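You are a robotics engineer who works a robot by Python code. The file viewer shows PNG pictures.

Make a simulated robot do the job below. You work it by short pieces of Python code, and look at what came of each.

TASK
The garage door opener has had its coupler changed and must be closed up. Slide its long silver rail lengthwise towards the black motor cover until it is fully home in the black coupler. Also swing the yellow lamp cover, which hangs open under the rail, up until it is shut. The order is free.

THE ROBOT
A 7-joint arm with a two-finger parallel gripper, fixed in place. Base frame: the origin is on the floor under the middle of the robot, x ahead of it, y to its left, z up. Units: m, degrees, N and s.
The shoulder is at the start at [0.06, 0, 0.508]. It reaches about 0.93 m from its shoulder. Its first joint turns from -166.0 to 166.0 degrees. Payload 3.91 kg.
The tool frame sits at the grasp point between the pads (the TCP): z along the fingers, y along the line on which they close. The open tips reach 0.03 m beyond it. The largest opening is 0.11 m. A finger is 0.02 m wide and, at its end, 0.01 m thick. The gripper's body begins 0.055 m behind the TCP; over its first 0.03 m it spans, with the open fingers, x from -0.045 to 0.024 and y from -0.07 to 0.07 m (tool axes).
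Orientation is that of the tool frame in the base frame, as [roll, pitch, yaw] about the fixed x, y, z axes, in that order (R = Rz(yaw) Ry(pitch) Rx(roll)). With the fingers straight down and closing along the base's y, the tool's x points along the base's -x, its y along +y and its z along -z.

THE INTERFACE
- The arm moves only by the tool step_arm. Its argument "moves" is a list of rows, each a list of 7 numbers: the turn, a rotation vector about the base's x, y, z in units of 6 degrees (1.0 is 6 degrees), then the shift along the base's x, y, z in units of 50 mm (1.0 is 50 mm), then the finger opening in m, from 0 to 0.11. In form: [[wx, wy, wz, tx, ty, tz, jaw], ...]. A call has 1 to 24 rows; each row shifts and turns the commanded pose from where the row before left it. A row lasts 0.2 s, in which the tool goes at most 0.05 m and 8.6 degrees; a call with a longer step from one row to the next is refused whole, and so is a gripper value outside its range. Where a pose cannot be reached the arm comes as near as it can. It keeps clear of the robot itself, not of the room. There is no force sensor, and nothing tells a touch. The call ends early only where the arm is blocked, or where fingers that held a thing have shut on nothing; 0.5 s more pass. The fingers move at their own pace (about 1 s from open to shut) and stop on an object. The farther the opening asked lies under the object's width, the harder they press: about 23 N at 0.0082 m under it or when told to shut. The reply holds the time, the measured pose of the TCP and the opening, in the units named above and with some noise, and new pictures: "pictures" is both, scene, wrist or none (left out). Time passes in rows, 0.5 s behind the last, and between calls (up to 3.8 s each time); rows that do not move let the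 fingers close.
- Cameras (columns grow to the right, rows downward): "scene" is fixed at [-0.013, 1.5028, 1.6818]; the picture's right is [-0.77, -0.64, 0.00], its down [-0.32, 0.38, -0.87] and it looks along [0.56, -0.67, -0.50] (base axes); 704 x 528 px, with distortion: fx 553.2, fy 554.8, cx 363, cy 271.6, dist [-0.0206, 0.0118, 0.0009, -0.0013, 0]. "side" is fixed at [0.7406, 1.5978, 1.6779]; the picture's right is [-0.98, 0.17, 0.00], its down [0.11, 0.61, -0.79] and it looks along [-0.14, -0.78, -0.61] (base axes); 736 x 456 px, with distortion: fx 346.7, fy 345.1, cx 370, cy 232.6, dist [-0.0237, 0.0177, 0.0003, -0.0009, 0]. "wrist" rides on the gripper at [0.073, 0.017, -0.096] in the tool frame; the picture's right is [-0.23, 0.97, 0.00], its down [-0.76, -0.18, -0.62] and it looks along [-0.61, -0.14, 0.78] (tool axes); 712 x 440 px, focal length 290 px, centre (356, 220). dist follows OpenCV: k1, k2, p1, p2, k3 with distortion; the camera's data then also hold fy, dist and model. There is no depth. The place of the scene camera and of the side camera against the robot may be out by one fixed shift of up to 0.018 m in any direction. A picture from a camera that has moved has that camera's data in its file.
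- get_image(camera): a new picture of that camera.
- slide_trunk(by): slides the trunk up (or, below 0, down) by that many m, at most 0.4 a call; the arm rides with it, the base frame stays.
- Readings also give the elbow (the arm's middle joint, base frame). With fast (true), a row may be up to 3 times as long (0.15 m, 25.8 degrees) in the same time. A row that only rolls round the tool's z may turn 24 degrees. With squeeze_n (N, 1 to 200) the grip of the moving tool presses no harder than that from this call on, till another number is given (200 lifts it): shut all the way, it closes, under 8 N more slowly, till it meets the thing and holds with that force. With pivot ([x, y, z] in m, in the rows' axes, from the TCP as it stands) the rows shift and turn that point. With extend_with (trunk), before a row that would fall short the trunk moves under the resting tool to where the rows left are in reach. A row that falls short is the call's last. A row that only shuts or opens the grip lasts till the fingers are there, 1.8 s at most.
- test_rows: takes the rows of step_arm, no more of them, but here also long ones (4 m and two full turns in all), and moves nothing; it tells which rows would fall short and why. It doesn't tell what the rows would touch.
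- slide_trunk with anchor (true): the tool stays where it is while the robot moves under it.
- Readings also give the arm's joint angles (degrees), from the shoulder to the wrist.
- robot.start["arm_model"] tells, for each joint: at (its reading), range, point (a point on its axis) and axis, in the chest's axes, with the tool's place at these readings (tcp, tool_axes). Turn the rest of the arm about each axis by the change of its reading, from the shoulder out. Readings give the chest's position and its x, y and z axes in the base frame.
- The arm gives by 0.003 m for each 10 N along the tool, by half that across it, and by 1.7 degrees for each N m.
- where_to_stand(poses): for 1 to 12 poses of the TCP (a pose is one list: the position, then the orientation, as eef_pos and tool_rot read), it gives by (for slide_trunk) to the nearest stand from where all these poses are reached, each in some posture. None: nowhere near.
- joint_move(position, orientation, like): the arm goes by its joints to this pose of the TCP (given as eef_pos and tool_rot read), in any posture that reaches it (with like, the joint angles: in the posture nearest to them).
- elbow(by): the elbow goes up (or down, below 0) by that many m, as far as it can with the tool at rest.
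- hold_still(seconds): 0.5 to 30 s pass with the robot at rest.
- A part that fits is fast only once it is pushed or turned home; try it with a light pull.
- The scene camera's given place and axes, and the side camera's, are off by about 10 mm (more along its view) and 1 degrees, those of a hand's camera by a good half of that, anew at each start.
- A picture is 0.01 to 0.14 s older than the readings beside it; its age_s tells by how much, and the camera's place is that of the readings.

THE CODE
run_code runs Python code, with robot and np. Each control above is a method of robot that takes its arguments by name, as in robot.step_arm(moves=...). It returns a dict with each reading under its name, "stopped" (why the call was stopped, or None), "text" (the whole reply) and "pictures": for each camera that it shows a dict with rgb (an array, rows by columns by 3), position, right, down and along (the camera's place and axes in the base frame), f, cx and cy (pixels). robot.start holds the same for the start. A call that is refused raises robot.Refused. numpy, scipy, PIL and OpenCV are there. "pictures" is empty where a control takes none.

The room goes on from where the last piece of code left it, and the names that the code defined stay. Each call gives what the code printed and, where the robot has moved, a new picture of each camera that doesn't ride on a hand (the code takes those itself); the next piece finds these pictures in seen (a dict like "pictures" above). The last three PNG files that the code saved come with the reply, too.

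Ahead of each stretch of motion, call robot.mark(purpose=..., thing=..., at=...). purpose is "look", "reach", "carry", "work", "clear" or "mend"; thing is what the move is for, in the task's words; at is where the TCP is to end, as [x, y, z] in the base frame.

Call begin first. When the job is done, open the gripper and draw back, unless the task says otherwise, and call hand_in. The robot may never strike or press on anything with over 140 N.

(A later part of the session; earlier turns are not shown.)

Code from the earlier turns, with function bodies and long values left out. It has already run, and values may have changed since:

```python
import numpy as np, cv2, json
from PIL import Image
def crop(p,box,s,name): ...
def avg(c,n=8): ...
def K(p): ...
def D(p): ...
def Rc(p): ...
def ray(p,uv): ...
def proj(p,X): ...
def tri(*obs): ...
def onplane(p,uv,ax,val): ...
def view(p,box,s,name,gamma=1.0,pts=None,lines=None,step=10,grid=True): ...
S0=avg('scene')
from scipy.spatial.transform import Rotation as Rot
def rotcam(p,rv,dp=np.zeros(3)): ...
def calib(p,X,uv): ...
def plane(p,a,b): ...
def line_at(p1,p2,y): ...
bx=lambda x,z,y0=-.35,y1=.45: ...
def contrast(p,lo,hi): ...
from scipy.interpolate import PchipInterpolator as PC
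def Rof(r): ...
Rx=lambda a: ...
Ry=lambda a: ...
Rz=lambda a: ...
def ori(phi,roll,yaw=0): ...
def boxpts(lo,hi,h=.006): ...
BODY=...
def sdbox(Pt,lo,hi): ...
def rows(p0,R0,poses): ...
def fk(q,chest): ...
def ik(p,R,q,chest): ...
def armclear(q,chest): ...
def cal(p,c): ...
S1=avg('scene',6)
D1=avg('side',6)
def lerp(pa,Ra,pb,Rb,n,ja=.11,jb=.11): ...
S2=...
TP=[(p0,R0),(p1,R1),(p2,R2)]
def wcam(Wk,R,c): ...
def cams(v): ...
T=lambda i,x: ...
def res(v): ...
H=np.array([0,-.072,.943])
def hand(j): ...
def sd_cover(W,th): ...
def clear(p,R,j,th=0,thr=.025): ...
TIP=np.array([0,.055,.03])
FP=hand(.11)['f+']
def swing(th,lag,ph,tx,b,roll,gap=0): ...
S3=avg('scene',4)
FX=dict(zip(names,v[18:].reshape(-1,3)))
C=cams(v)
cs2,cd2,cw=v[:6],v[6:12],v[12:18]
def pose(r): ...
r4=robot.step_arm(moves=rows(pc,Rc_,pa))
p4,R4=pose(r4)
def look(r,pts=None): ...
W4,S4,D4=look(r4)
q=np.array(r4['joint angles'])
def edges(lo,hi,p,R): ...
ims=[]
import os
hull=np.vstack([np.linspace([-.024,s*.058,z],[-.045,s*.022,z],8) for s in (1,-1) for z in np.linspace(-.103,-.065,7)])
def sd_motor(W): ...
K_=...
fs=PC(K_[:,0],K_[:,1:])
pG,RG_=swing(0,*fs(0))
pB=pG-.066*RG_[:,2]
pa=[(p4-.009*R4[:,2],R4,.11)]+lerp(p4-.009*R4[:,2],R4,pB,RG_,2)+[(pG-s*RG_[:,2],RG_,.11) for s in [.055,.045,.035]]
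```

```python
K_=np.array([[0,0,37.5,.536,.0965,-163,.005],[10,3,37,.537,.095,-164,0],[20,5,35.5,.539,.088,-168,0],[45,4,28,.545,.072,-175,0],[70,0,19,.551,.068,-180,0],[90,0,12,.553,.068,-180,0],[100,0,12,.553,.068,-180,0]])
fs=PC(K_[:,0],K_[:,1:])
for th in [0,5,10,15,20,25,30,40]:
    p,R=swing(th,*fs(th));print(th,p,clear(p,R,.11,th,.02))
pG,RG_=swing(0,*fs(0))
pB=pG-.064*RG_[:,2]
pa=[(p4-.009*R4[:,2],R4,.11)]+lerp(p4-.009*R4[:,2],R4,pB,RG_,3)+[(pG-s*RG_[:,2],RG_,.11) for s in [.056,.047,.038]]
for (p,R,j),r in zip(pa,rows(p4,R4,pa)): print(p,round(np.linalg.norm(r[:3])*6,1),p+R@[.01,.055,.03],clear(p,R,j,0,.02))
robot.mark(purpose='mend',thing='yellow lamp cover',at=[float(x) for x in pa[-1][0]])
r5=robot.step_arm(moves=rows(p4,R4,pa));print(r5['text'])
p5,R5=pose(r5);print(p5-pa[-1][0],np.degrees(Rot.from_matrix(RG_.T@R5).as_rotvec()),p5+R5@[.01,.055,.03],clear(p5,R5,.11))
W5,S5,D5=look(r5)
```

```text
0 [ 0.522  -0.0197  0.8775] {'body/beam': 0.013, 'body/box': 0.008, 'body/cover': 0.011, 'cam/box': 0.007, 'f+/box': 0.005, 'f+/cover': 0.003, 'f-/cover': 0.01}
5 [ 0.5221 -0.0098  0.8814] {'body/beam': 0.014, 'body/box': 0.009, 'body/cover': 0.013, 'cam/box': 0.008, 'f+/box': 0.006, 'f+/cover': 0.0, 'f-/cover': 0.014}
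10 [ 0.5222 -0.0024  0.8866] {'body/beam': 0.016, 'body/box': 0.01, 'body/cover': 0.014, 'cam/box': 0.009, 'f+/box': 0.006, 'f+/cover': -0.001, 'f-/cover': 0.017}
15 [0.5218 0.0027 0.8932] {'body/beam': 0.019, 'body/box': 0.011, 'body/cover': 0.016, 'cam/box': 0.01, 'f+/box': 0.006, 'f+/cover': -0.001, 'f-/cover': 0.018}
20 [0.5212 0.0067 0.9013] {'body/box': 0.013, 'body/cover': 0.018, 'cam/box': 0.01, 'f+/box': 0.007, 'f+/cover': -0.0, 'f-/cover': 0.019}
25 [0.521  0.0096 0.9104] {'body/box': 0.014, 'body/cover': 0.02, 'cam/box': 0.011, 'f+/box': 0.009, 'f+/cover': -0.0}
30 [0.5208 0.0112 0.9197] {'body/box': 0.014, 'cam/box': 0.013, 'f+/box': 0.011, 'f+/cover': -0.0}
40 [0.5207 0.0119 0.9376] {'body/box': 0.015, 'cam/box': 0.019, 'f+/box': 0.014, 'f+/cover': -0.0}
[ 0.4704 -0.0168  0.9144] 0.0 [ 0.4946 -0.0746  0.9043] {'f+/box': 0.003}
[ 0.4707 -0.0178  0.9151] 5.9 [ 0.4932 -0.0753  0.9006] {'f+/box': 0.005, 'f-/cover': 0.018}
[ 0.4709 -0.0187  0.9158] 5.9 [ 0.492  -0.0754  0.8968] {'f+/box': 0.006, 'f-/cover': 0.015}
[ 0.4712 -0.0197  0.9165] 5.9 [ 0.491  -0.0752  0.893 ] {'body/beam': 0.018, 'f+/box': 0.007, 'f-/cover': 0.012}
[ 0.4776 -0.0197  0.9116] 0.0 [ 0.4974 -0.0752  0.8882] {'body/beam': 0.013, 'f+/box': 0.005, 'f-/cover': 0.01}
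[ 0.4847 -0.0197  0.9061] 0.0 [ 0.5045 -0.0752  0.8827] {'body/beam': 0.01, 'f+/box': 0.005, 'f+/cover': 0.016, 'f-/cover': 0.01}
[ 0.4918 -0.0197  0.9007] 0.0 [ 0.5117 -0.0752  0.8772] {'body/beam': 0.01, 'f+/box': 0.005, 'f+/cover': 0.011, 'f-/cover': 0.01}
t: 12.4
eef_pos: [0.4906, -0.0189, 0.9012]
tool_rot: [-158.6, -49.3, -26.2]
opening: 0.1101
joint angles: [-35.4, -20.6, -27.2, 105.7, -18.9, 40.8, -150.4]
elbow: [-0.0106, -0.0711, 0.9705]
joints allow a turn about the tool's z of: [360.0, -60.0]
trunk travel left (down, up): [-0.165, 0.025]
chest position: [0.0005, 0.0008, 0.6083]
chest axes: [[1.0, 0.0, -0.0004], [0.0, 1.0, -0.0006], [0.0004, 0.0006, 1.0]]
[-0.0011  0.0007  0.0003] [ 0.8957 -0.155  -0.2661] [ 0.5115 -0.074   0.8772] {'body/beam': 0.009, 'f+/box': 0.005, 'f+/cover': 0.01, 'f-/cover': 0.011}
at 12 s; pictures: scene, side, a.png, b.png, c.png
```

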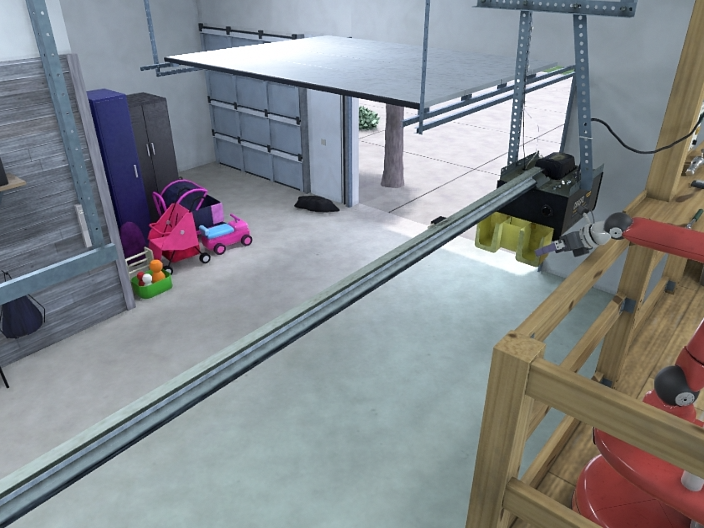

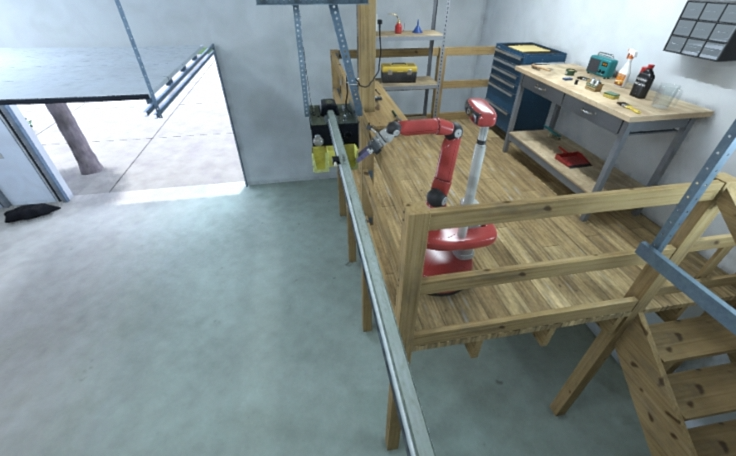

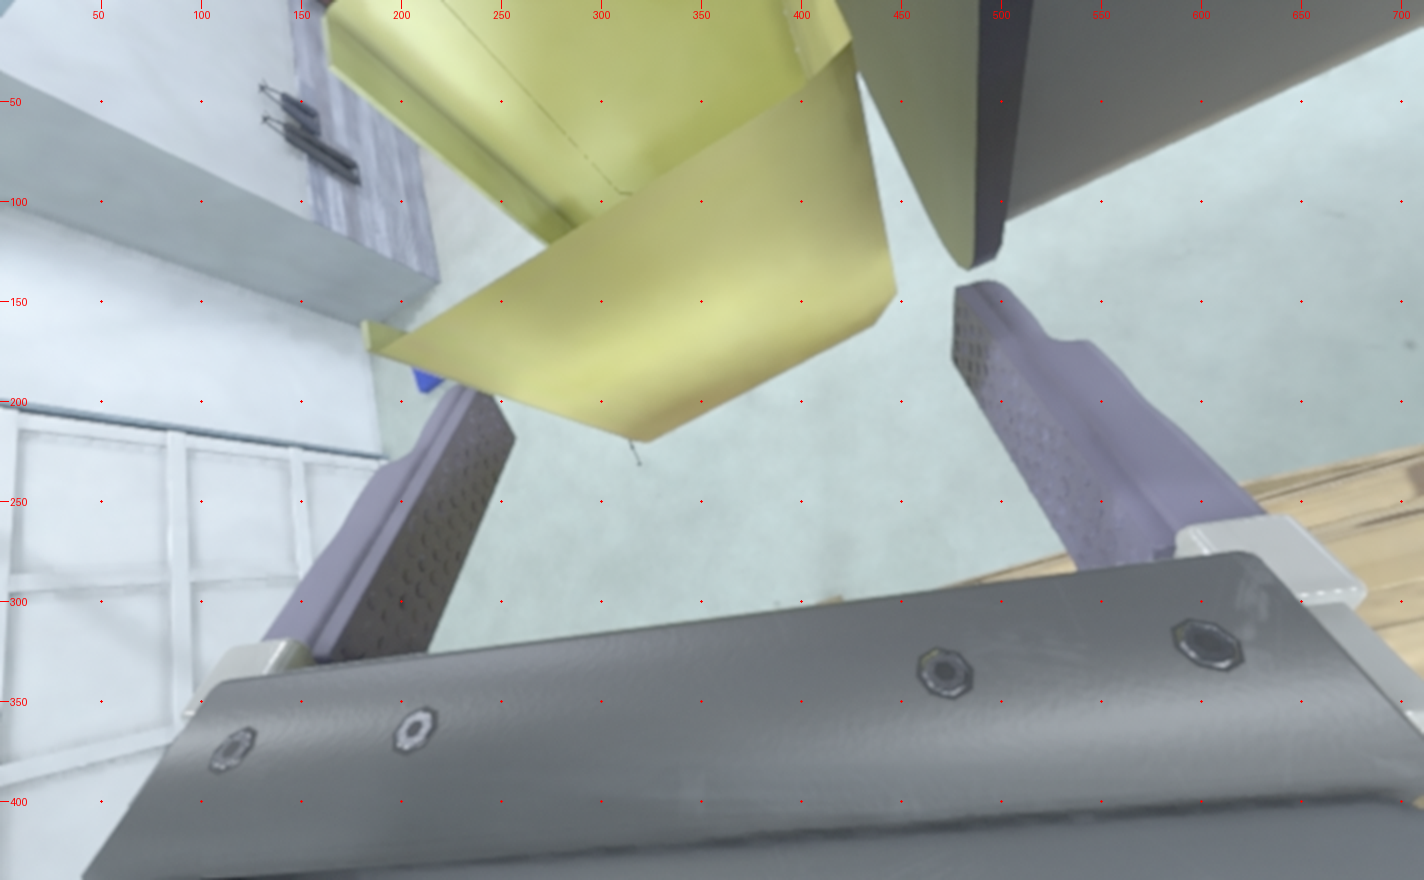

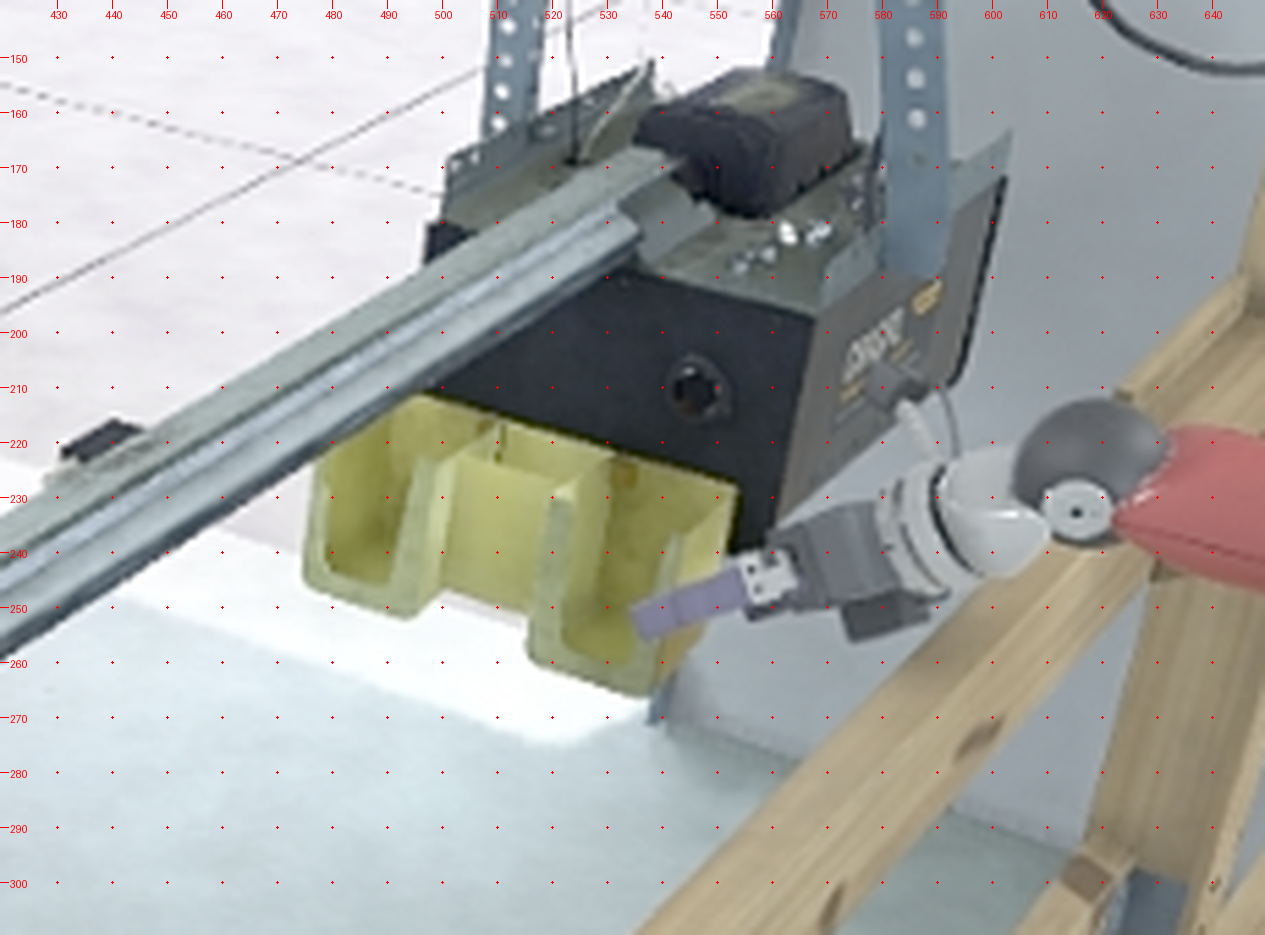

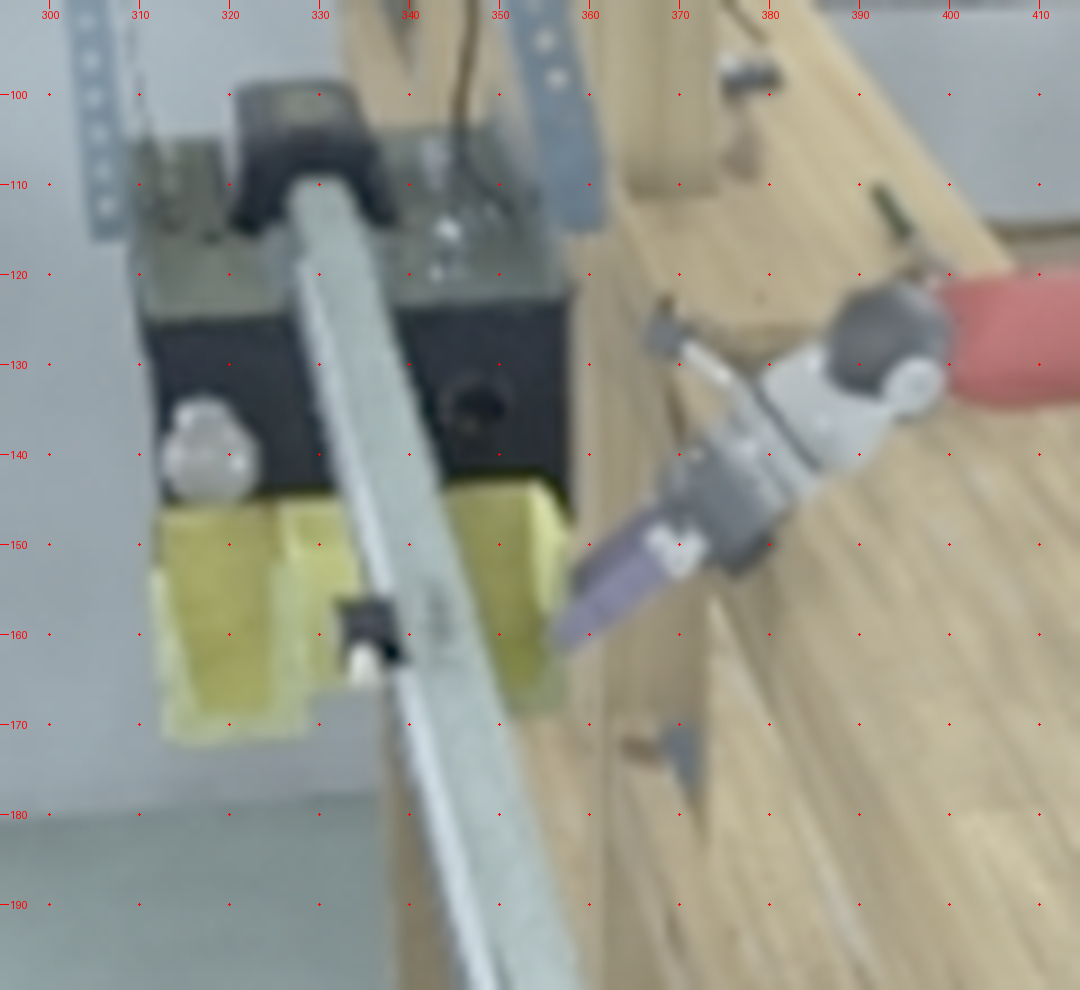

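```python
pa=[(pG-s*RG_[:,2],RG_,.11) for s in [.027,.016,.006]]+[(*swing(th,*fs(th)),.11) for th in [1,5,10,15,20,25]]
robot.mark(purpose='work',thing='yellow lamp cover',at=[float(x) for x in swing(90,*fs(90))[0]])
r6=robot.step_arm(moves=rows(p5,R5,pa));print(r6['text'])
p6,R6=pose(r6);print(p6-pa[-1][0],np.degrees(Rot.from_matrix(pa[-1][1].T@R6).as_rotvec()),clear(p6,R6,.11,25))
covp=lambda th:(np.array([FX[n] for n in ['A','B','C','Hn','Fn','Ff','F2','F3']])-H)@Rx(th).T+H
W6,S6,D6=look(r6,covp(25))
```

```text
t: 14.7
eef_pos: [0.5224, 0.0089, 0.9089]
tool_rot: [-137.7, -44.4, -38.9]
opening: 0.1101
joint angles: [-44.4, -18.6, -36.6, 104.0, -3.8, 33.3, -153.8]
elbow: [0.0106, -0.0785, 0.9722]
joints allow a turn about the tool's z of: [360.0, -60.0]
trunk travel left (down, up): [-0.165, 0.025]
chest position: [0.0007, 0.0006, 0.6082]
chest axes: [[1.0, 0.0, -0.0006], [0.0, 1.0, -0.0004], [0.0006, 0.0004, 1.0]]
[ 0.0013 -0.0008 -0.0016] [ 0.3124 -0.0601  0.0834] {'body/box': 0.012, 'body/cover': 0.019, 'cam/box': 0.009, 'f+/box': 0.008, 'f+/cover': 0.001, 'f-/cover': 0.019}
at 15 s; pictures: scene, side, a.png, b.png, c.png
```

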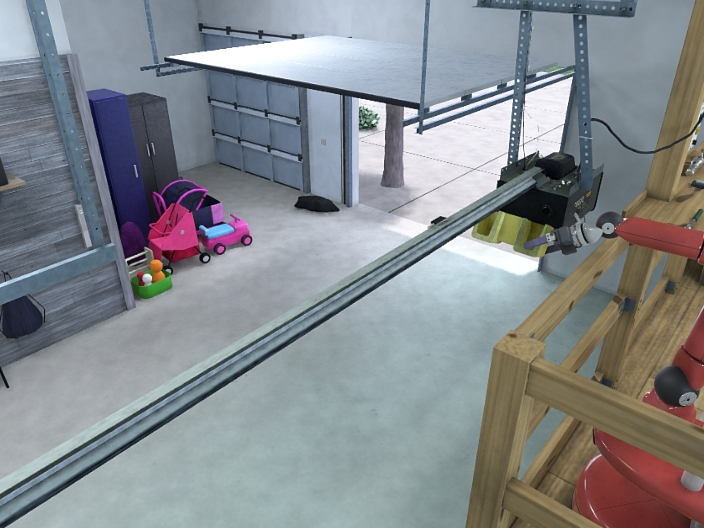

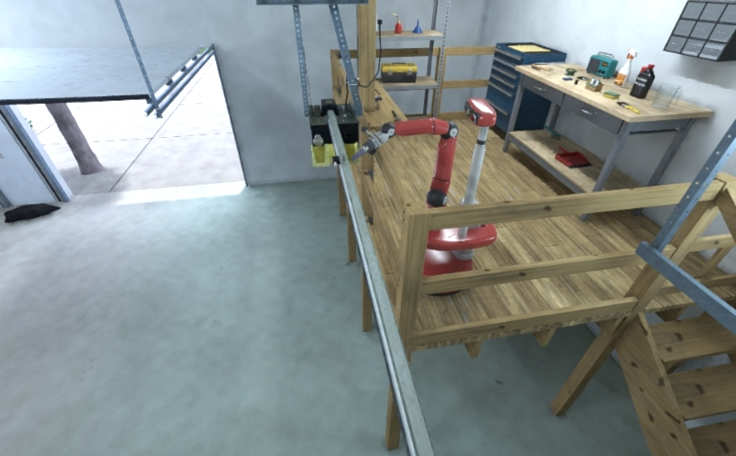

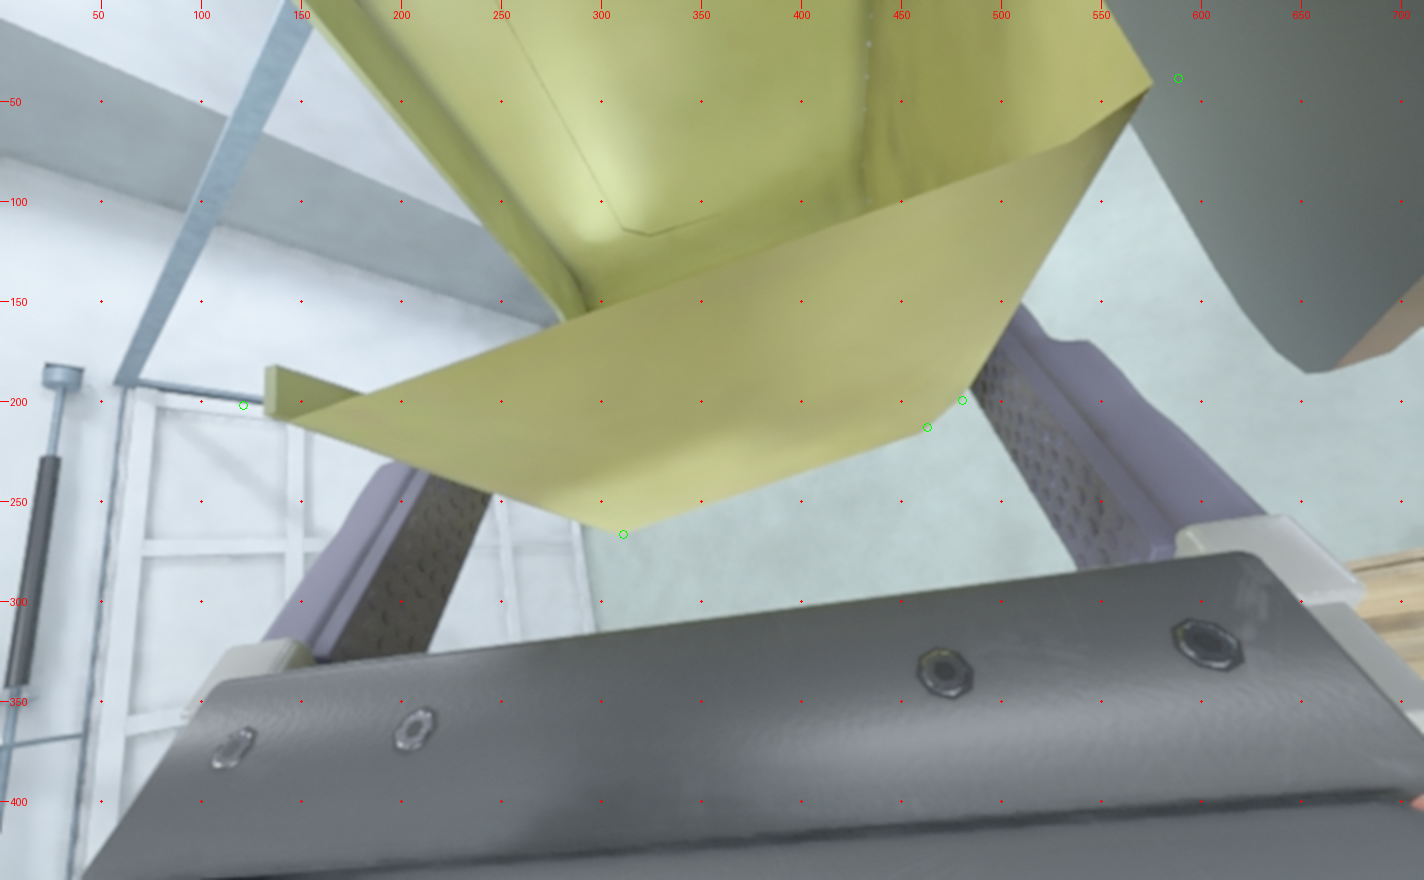

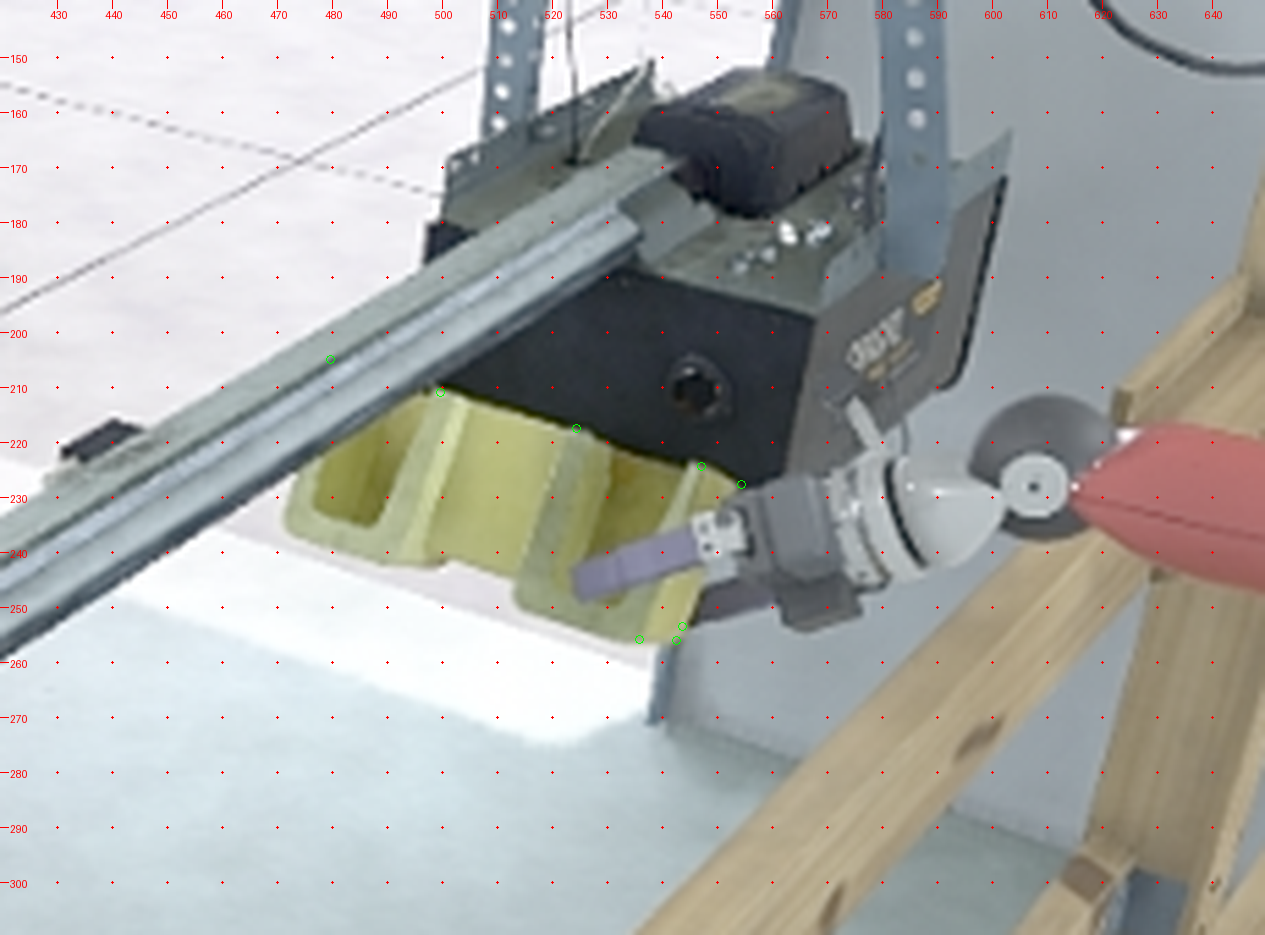

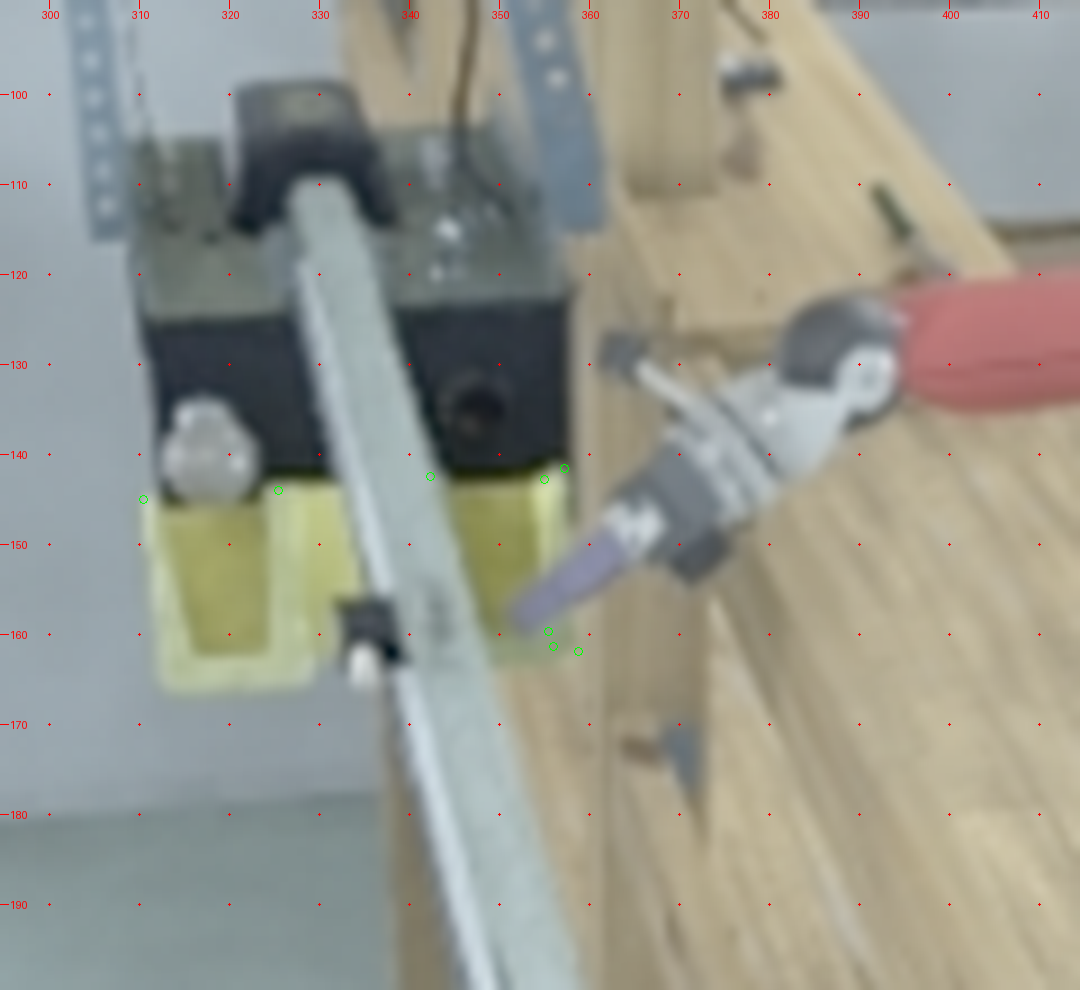

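```python
def swing2(th):
    lag,ph,tx,b,roll,gap=fs(min(th,100))
    dn=np.interp(th,[45,90],[0,9])
    R=Ry(dn)@Rx(min(th,90)-lag)@ori(ph,roll)
    tip=H+Rx(th)@np.array([tx,0,-b-np.interp(th,[30,70],[0,.006])]);p=tip-R@TIP
    L=(FP@R.T+p-H)@Rx(th);m=(L[:,0]>.519)&(L[:,2]>-.09)
    return p+Rx(th)@np.array([0,.006-L[m,1].max(),0]),R
ths=[31,38,45,52,59,66,73,79,84,88]
pa=[(*swing2(th),.11) for th in ths]
q=np.array(r6['joint angles']);chn=np.array(r6['chest position'])
for th,(p,R,j),r in zip(ths,pa,rows(p6,R6,pa)):
    q,e_=ik(p,R,q,chn);print(th,p,round(np.linalg.norm(r[:3])*6,1),q.round(0),armclear(q,chn),clear(p,R,j,th,.02))
print(robot.test_rows(moves=rows(p6,R6,pa))['text'])
```

```text
31 [0.5207 0.0115 0.9215] 4.8 [ -46.  -20.  -37.  104.   -1.   32. -153.] 0.077 {'body/box': 0.014, 'cam/box': 0.013, 'f+/box': 0.011, 'f+/cover': 0.0}
38 [0.5206 0.0127 0.9332] 6.3 [ -48.  -21.  -39.  104.    2.   28. -152.] 0.076 {'body/box': 0.016, 'cam/box': 0.018, 'f+/box': 0.014, 'f+/cover': -0.0}
45 [0.5208 0.0134 0.9438] 6.4 [ -49.  -23.  -40.  105.    5.   25. -151.] 0.073 {'body/box': 0.017, 'f+/box': 0.018, 'f+/cover': 0.0}
52 [0.5224 0.0131 0.9538] 6.5 [ -50.  -24.  -41.  105.    8.   22. -148.] 0.074 {'body/box': 0.019, 'f+/cover': -0.0}
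59 [0.5243 0.0117 0.9637] 7.1 [ -50.  -24.  -41.  106.   11.   20. -145.] 0.073 {'f+/cover': -0.0}
66 [0.5264 0.0096 0.973 ] 7.4 [ -49.  -24.  -40.  106.   14.   17. -141.] 0.074 {'f+/cover': -0.0}
73 [0.5284 0.0069 0.982 ] 7.5 [ -46.  -23.  -38.  105.   17.   15. -136.] 0.077 {'f+/cover': -0.0}
79 [0.53   0.0039 0.9895] 6.6 [ -41.  -21.  -35.  105.   18.   14. -130.] 0.081 {'f+/cover': -0.0, 'f-/cover': 0.019}
84 [0.5313 0.0008 0.9956] 5.4 [ -37.  -20.  -32.  104.   20.   14. -124.] 0.085 {'f+/cover': -0.0, 'f-/cover': 0.018}
88 [ 0.5322 -0.0024  1.0003] 4.2 [ -34.  -20.  -30.  103.   21.   14. -121.] 0.089 {'f+/cover': -0.0, 'f-/cover': 0.017}
every row is in reach
at 15 s; pictures: scene, side
```

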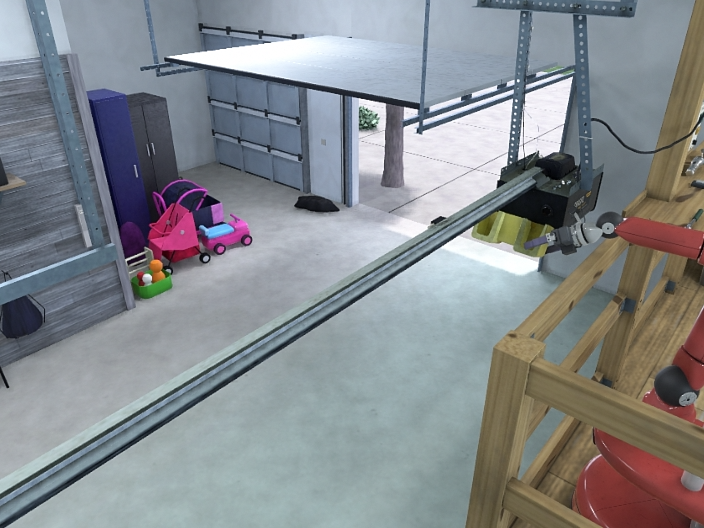

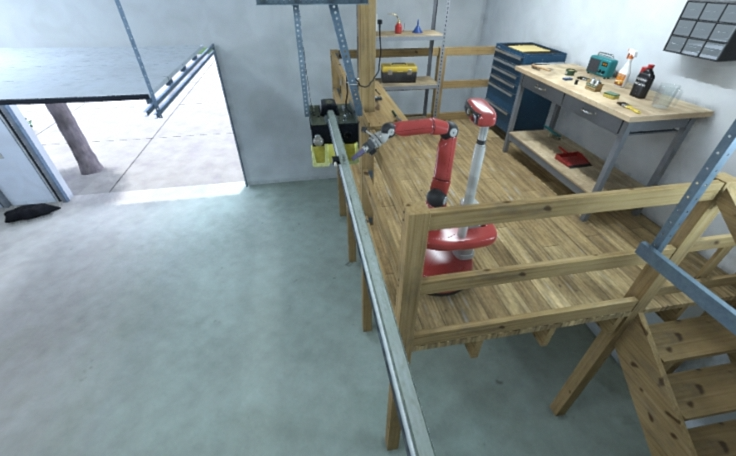

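```python
robot.mark(purpose='work',thing='yellow lamp cover',at=[float(x) for x in swing2(91)[0]])
r7=robot.step_arm(moves=rows(p6,R6,pa));print(r7['text'])
p7,R7=pose(r7);print(p7-pa[-1][0],np.degrees(Rot.from_matrix(pa[-1][1].T@R7).as_rotvec()),clear(p7,R7,.11,88))
W7,S7,D7=look(r7,covp(88))
```

```text
t: 17.0
eef_pos: [0.5333, -0.0067, 0.9919]
tool_rot: [-99.1, 0.0, -77.6]
opening: 0.1102
joint angles: [-35.7, -20.1, -31.4, 104.2, 19.7, 14.1, -120.4]
elbow: [-0.0069, -0.0744, 0.9702]
joints allow a turn about the tool's z of: [330.0, -130.0]
trunk travel left (down, up): [-0.165, 0.025]
chest position: [0.0009, -0.0003, 0.6084]
chest axes: [[1.0, -0.0003, -0.0016], [0.0003, 1.0, 0.0004], [0.0016, -0.0004, 1.0]]
[ 0.0006 -0.004  -0.0073] [-0.2731 -0.1265  0.114 ] {'body/cover': 0.021, 'f+/cover': 0.007, 'f-/cover': 0.01}
at 17 s; pictures: scene, side, a.png, b.png, c.png
```

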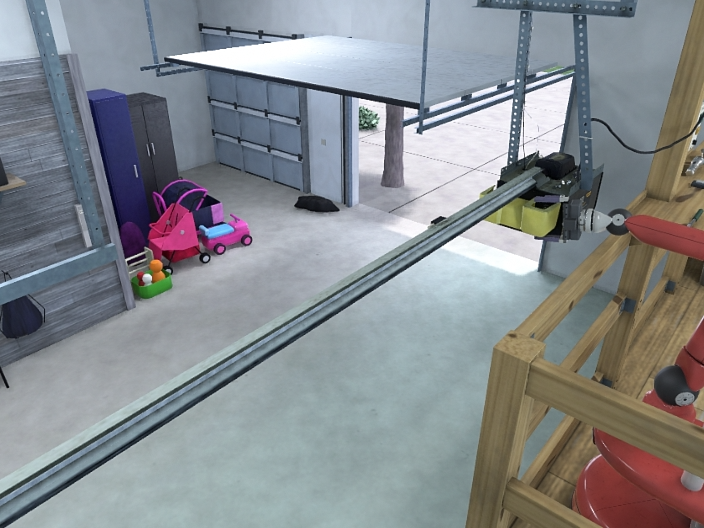

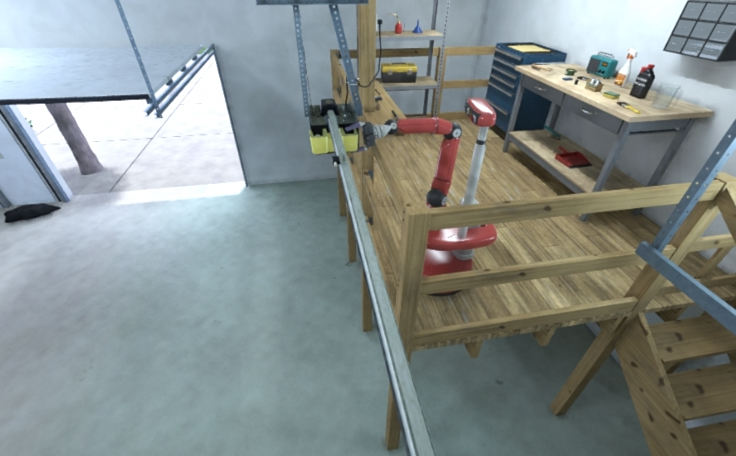

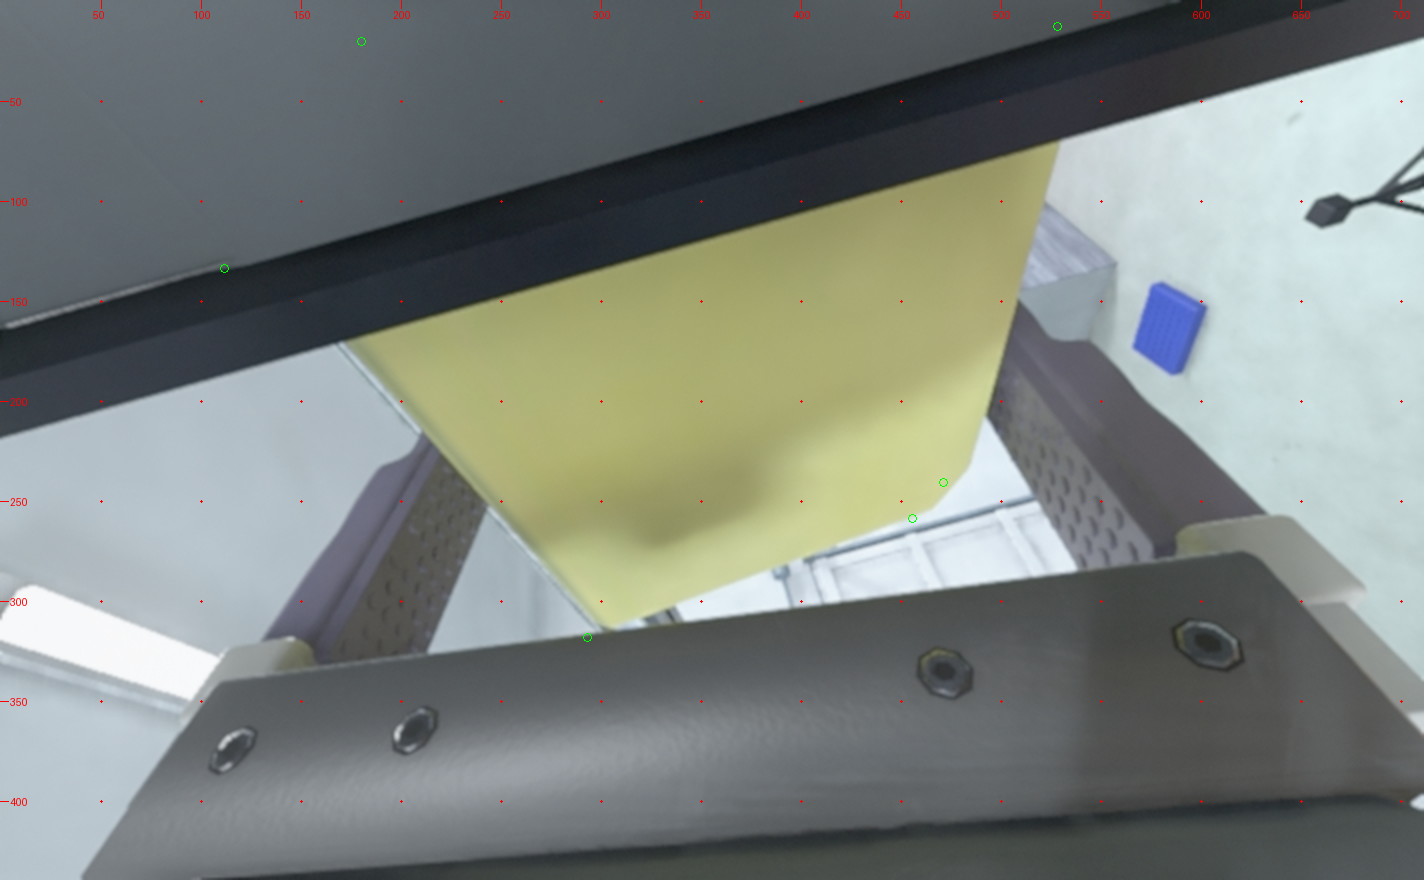

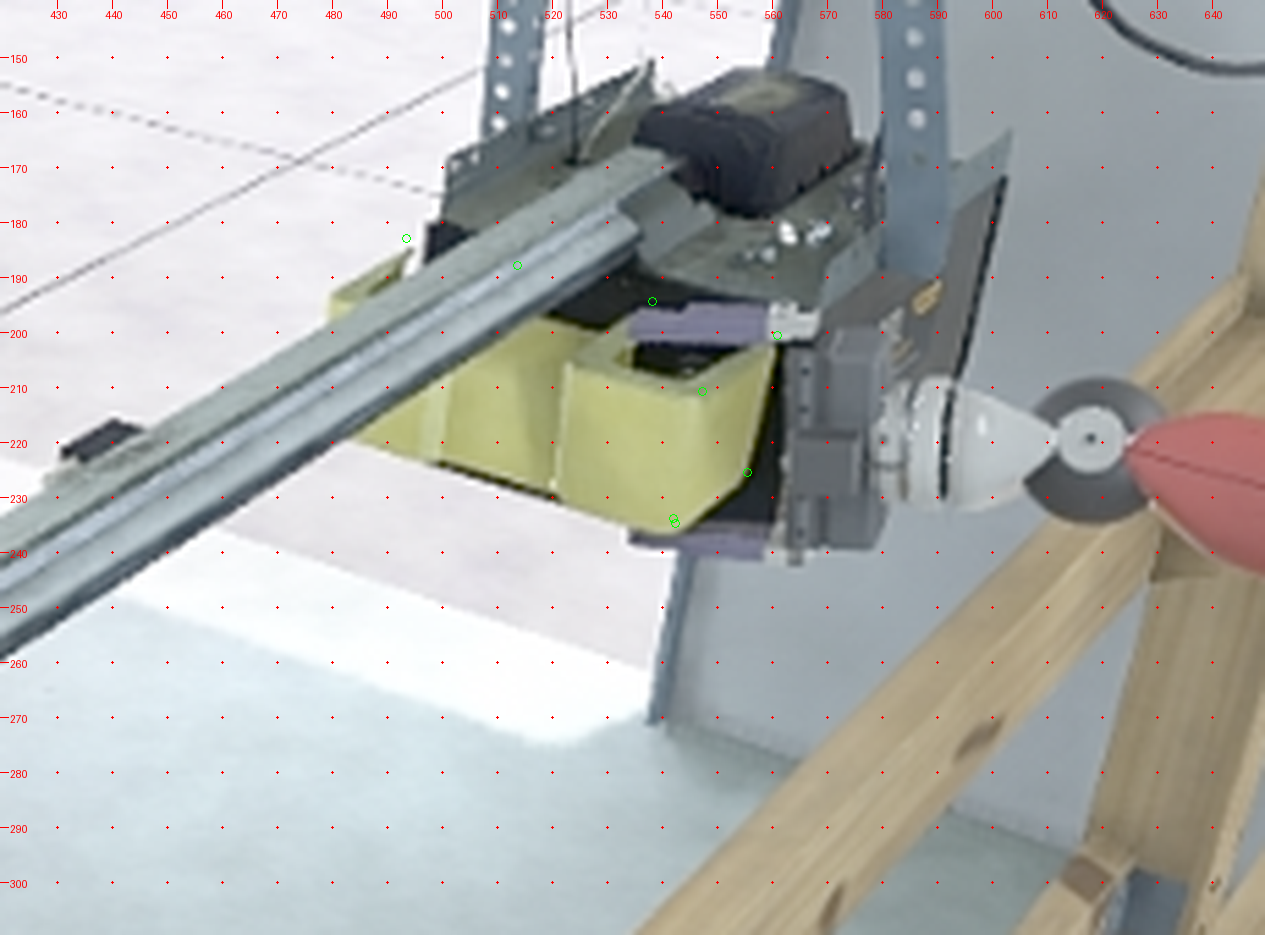

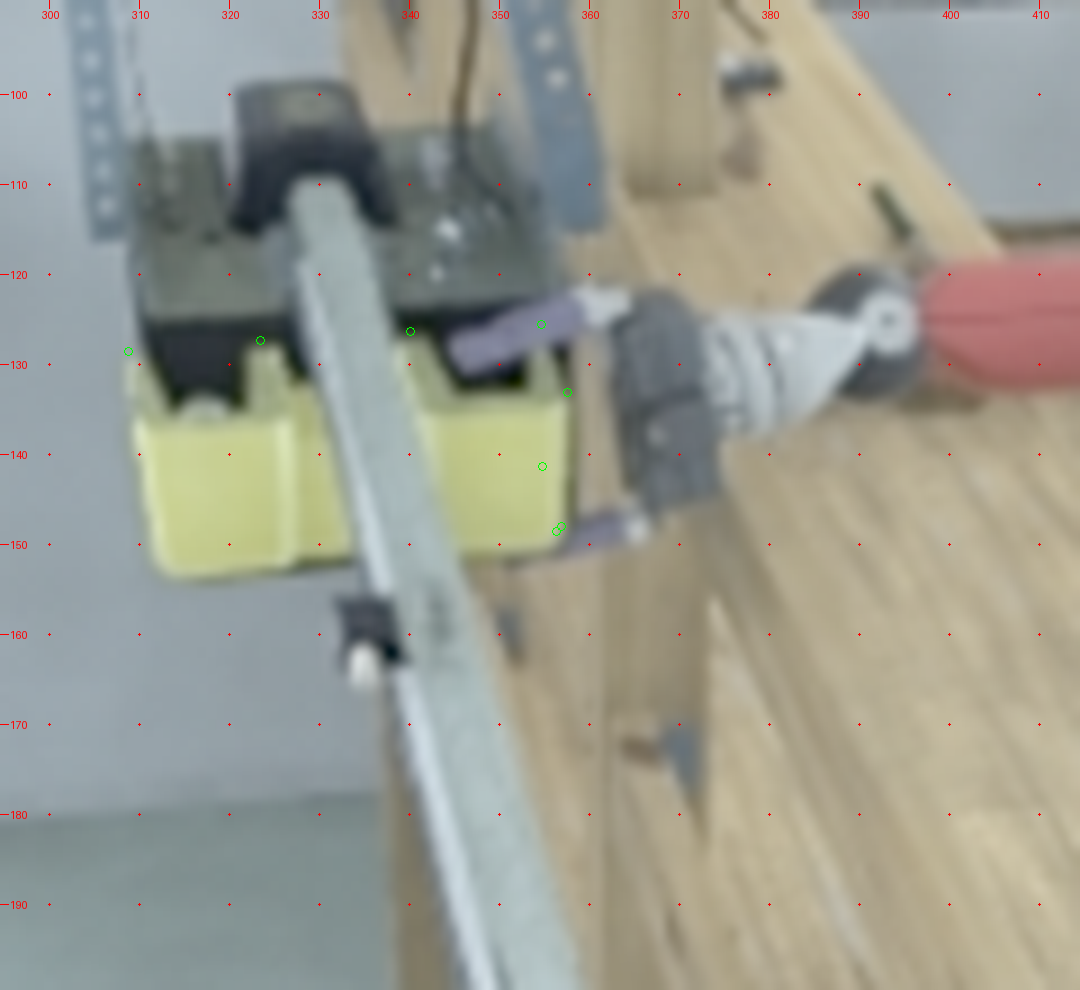

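```python
S7=cal(avg('scene',12),cs2);D7=cal(avg('side',12),cd2)
view(S7,(470,170,575,245),12,'a.png',.55,step=5)
view(D7,(303,112,373,162),18,'b.png',.55,step=5)
for n,uv in dict(A=(303,314),B=(466,255),C=(485,231)).items(): print(n,onplane(W7,uv,0,FX[n][0]),(FX[n]-H)@Rx(84).T+H)
for a,b,x in [((529,70),(485,231),.52),((170,171),(300,312),.517),((466,255),(320,309),.519)]:
    A,B=onplane(W7,a,0,x),onplane(W7,b,0,x);print(A,B,np.degrees(np.arctan2(*(B-A)[[2,1]])))
for a,b,x in [((301,234.5),(297,128),.52),((425,214),(405.5,90),.517),((306,115),(398,86.3),.519)]:
    A,B=onplane(C['w2'],a,0,x),onplane(C['w2'],b,0,x);print(A,B,np.degrees(np.arctan2(*(B-A)[[2,1]])))
for n,uv in dict(A=(310,265),B=(461,215),C=(481,198),Hn=(575,42),Fn=(132,207)).items(): print(n,onplane(W6,uv,0,FX[n][0]),(FX[n]-H)@Rx(25).T+H)
for n,uv in dict(A=(321,221),B=(436,162),C=(447.5,144),Hn=(425,20),Fn=(182,175)).items(): print(n,onplane(W5,uv,0,FX[n][0]),FX[n])
```

```text
A [0.5168 0.026  1.028 ] [0.5168 0.0333 1.0259]
B [0.5212 0.0226 0.9511] [0.5212 0.0238 0.9491]
C [0.5228 0.0101 0.9435] [0.5228 0.0148 0.9428]
[ 0.52   -0.0574  0.9454] [0.52   0.0054 0.9457] 0.3217156010329155
[ 0.517  -0.0598  1.0296] [0.517  0.0236 1.0285] -0.7092431209655892
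[0.519  0.0184 0.9525] [0.519  0.0303 1.0211] 80.1300847866869
[ 0.52   -0.0668  0.9411] [ 0.52   -0.0619  0.8584] -86.6141505963391
[0.517  0.0184 0.9428] [0.517  0.0225 0.85  ] -87.44312746152696
[ 0.519  -0.0535  0.8498] [0.519  0.0181 0.8441] -4.604909930278245
A [0.5168 0.0505 0.8989] [0.5168 0.0533 0.8954]
B [ 0.5212 -0.0159  0.863 ] [ 0.5212 -0.0174  0.864 ]
C [ 0.5228 -0.0282  0.8707] [ 0.5228 -0.0275  0.8685]
Hn [ 0.518  -0.063   0.9462] [ 0.518  -0.0647  0.945 ]
Fn [0.5168 0.0105 0.981 ] [0.5168 0.009  0.983 ]
A [0.5168 0.0228 0.8503] [0.5168 0.0214 0.8469]
B [ 0.5212 -0.053   0.8494] [ 0.5212 -0.0559  0.8484]
C [ 0.5228 -0.0614  0.861 ] [ 0.5228 -0.0631  0.8567]
Hn [ 0.518  -0.0637  0.9432] [ 0.518  -0.0646  0.9417]
Fn [0.5168 0.0207 0.9434] [0.5168 0.0183 0.9451]
at 17 s; pictures: a.png, b.png
```

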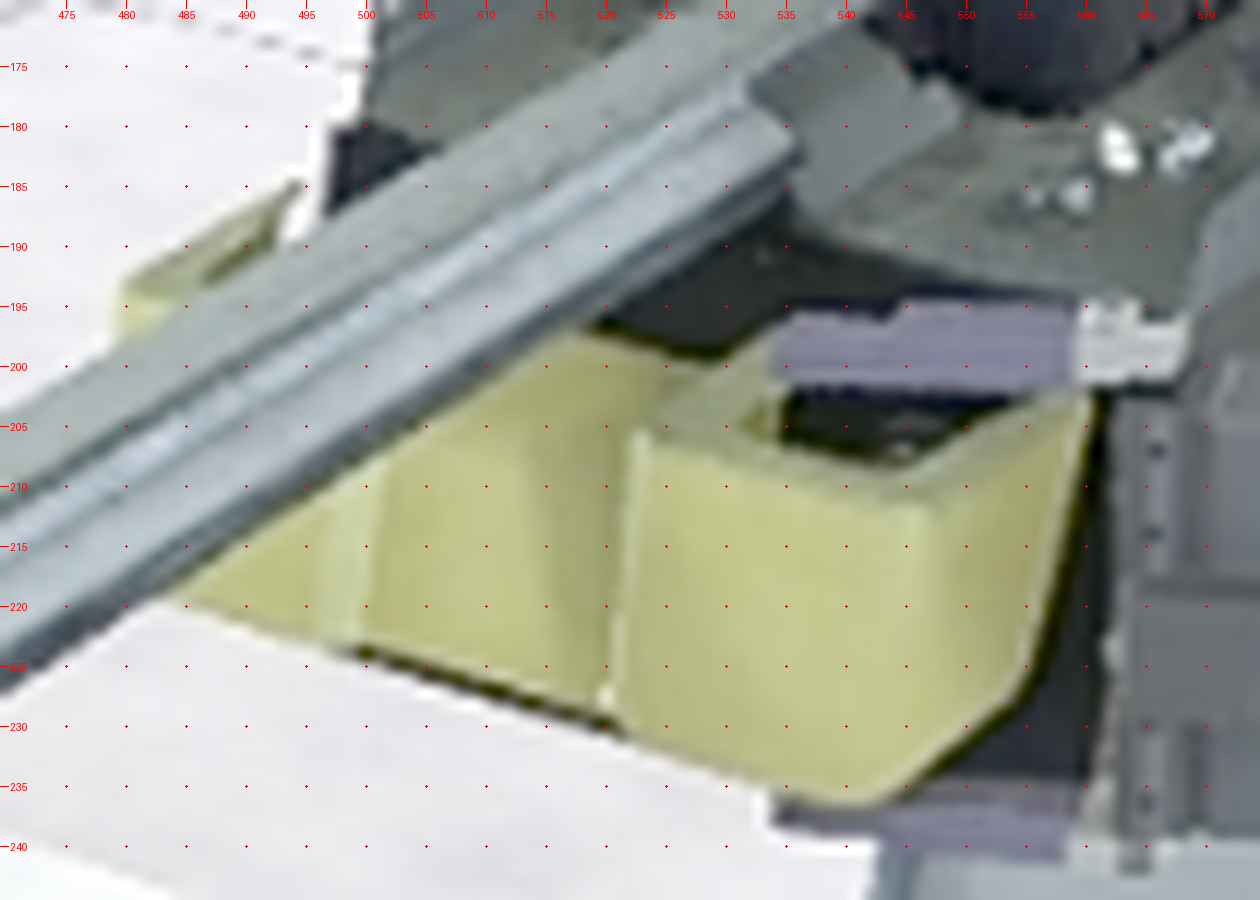

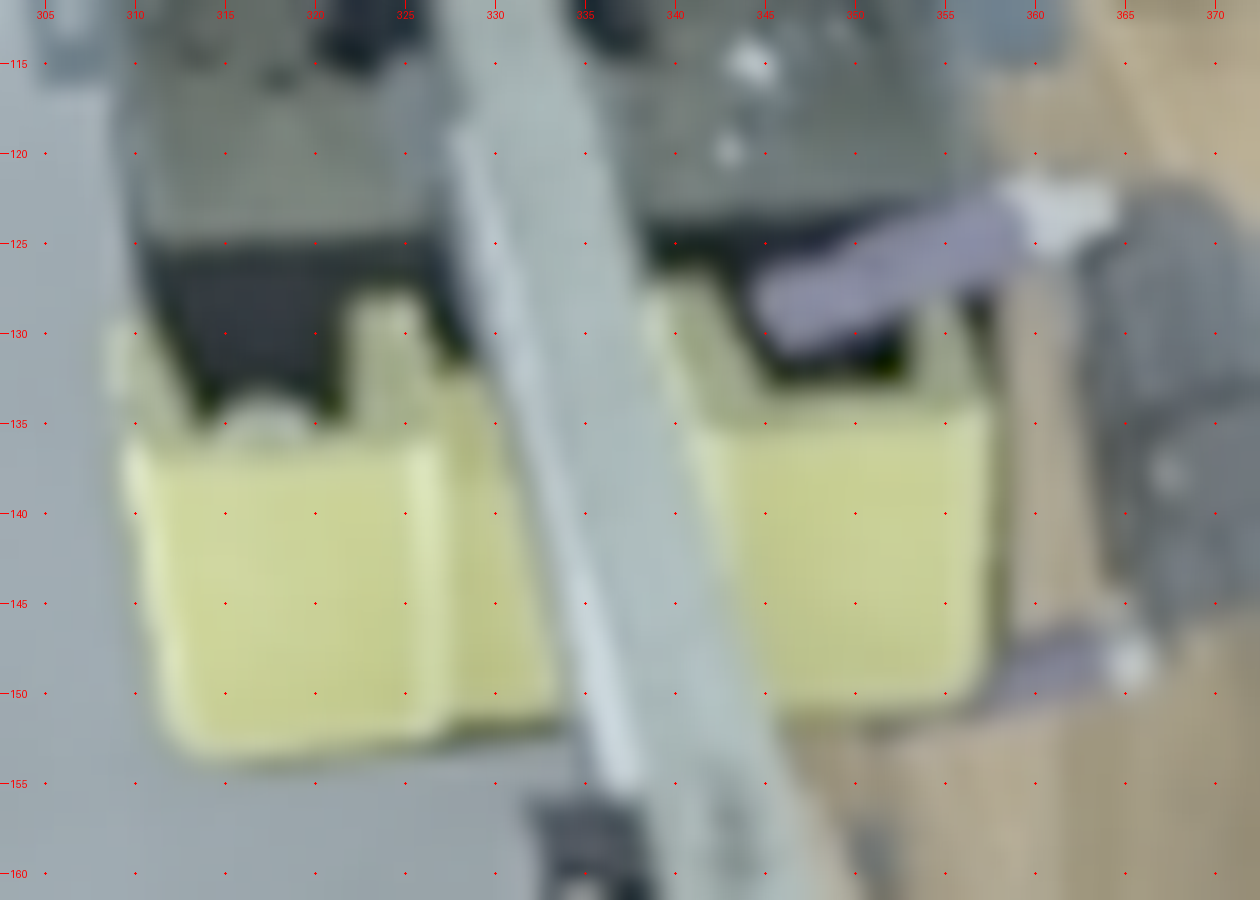

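```python
pc,Rcm=pa[-1][0].copy(),pa[-1][1].copy()
pa=[(pc+[0,-.002,-.007],Rcm,.11),(pc+[-.004,-.002,-.012],Rcm,.11)]
robot.mark(purpose='clear',thing='yellow lamp cover',at=[0.465,0.03,1.0])
r8=robot.step_arm(moves=rows(pc,Rcm,pa));print(r8['text'])
p8,R8=pose(r8);print(p8-pa[-1][0],np.degrees(Rot.from_matrix(pa[-1][1].T@R8).as_rotvec()))
W8,S8,D8=look(r8)
S8=cal(avg('scene',12),cs2);D8=cal(avg('side',12),cd2)
view(S8,(470,170,575,245),12,'b.png',.55,step=5)
view(D8,(303,112,373,162),18,'c.png',.55,step=5)
view(W8,(0,0,712,440),2,'a.png',.6,step=50,pts=[onplane(W7,uv,0,FX[n][0]) for n,uv in dict(A=(303,314),B=(466,255),C=(485,231)).items()])
```

```text
t: 17.9
eef_pos: [0.5296, -0.0032, 0.9883]
tool_rot: [-98.5, -0.1, -77.5]
opening: 0.1101
joint angles: [-36.4, -21.1, -31.6, 106.0, 19.6, 12.2, -121.0]
elbow: [-0.0118, -0.0779, 0.9717]
joints allow a turn about the tool's z of: [330.0, -130.0]
trunk travel left (down, up): [-0.165, 0.025]
chest position: [-0.0007, -0.0004, 0.6091]
chest axes: [[1.0, 0.0004, -0.0004], [-0.0004, 1.0, -0.0005], [0.0004, 0.0005, 1.0]]
[0.0006 0.0002 0.0009] [ 0.3272 -0.2097  0.0007]
at 18 s; pictures: scene, side, b.png, c.png, a.png
```

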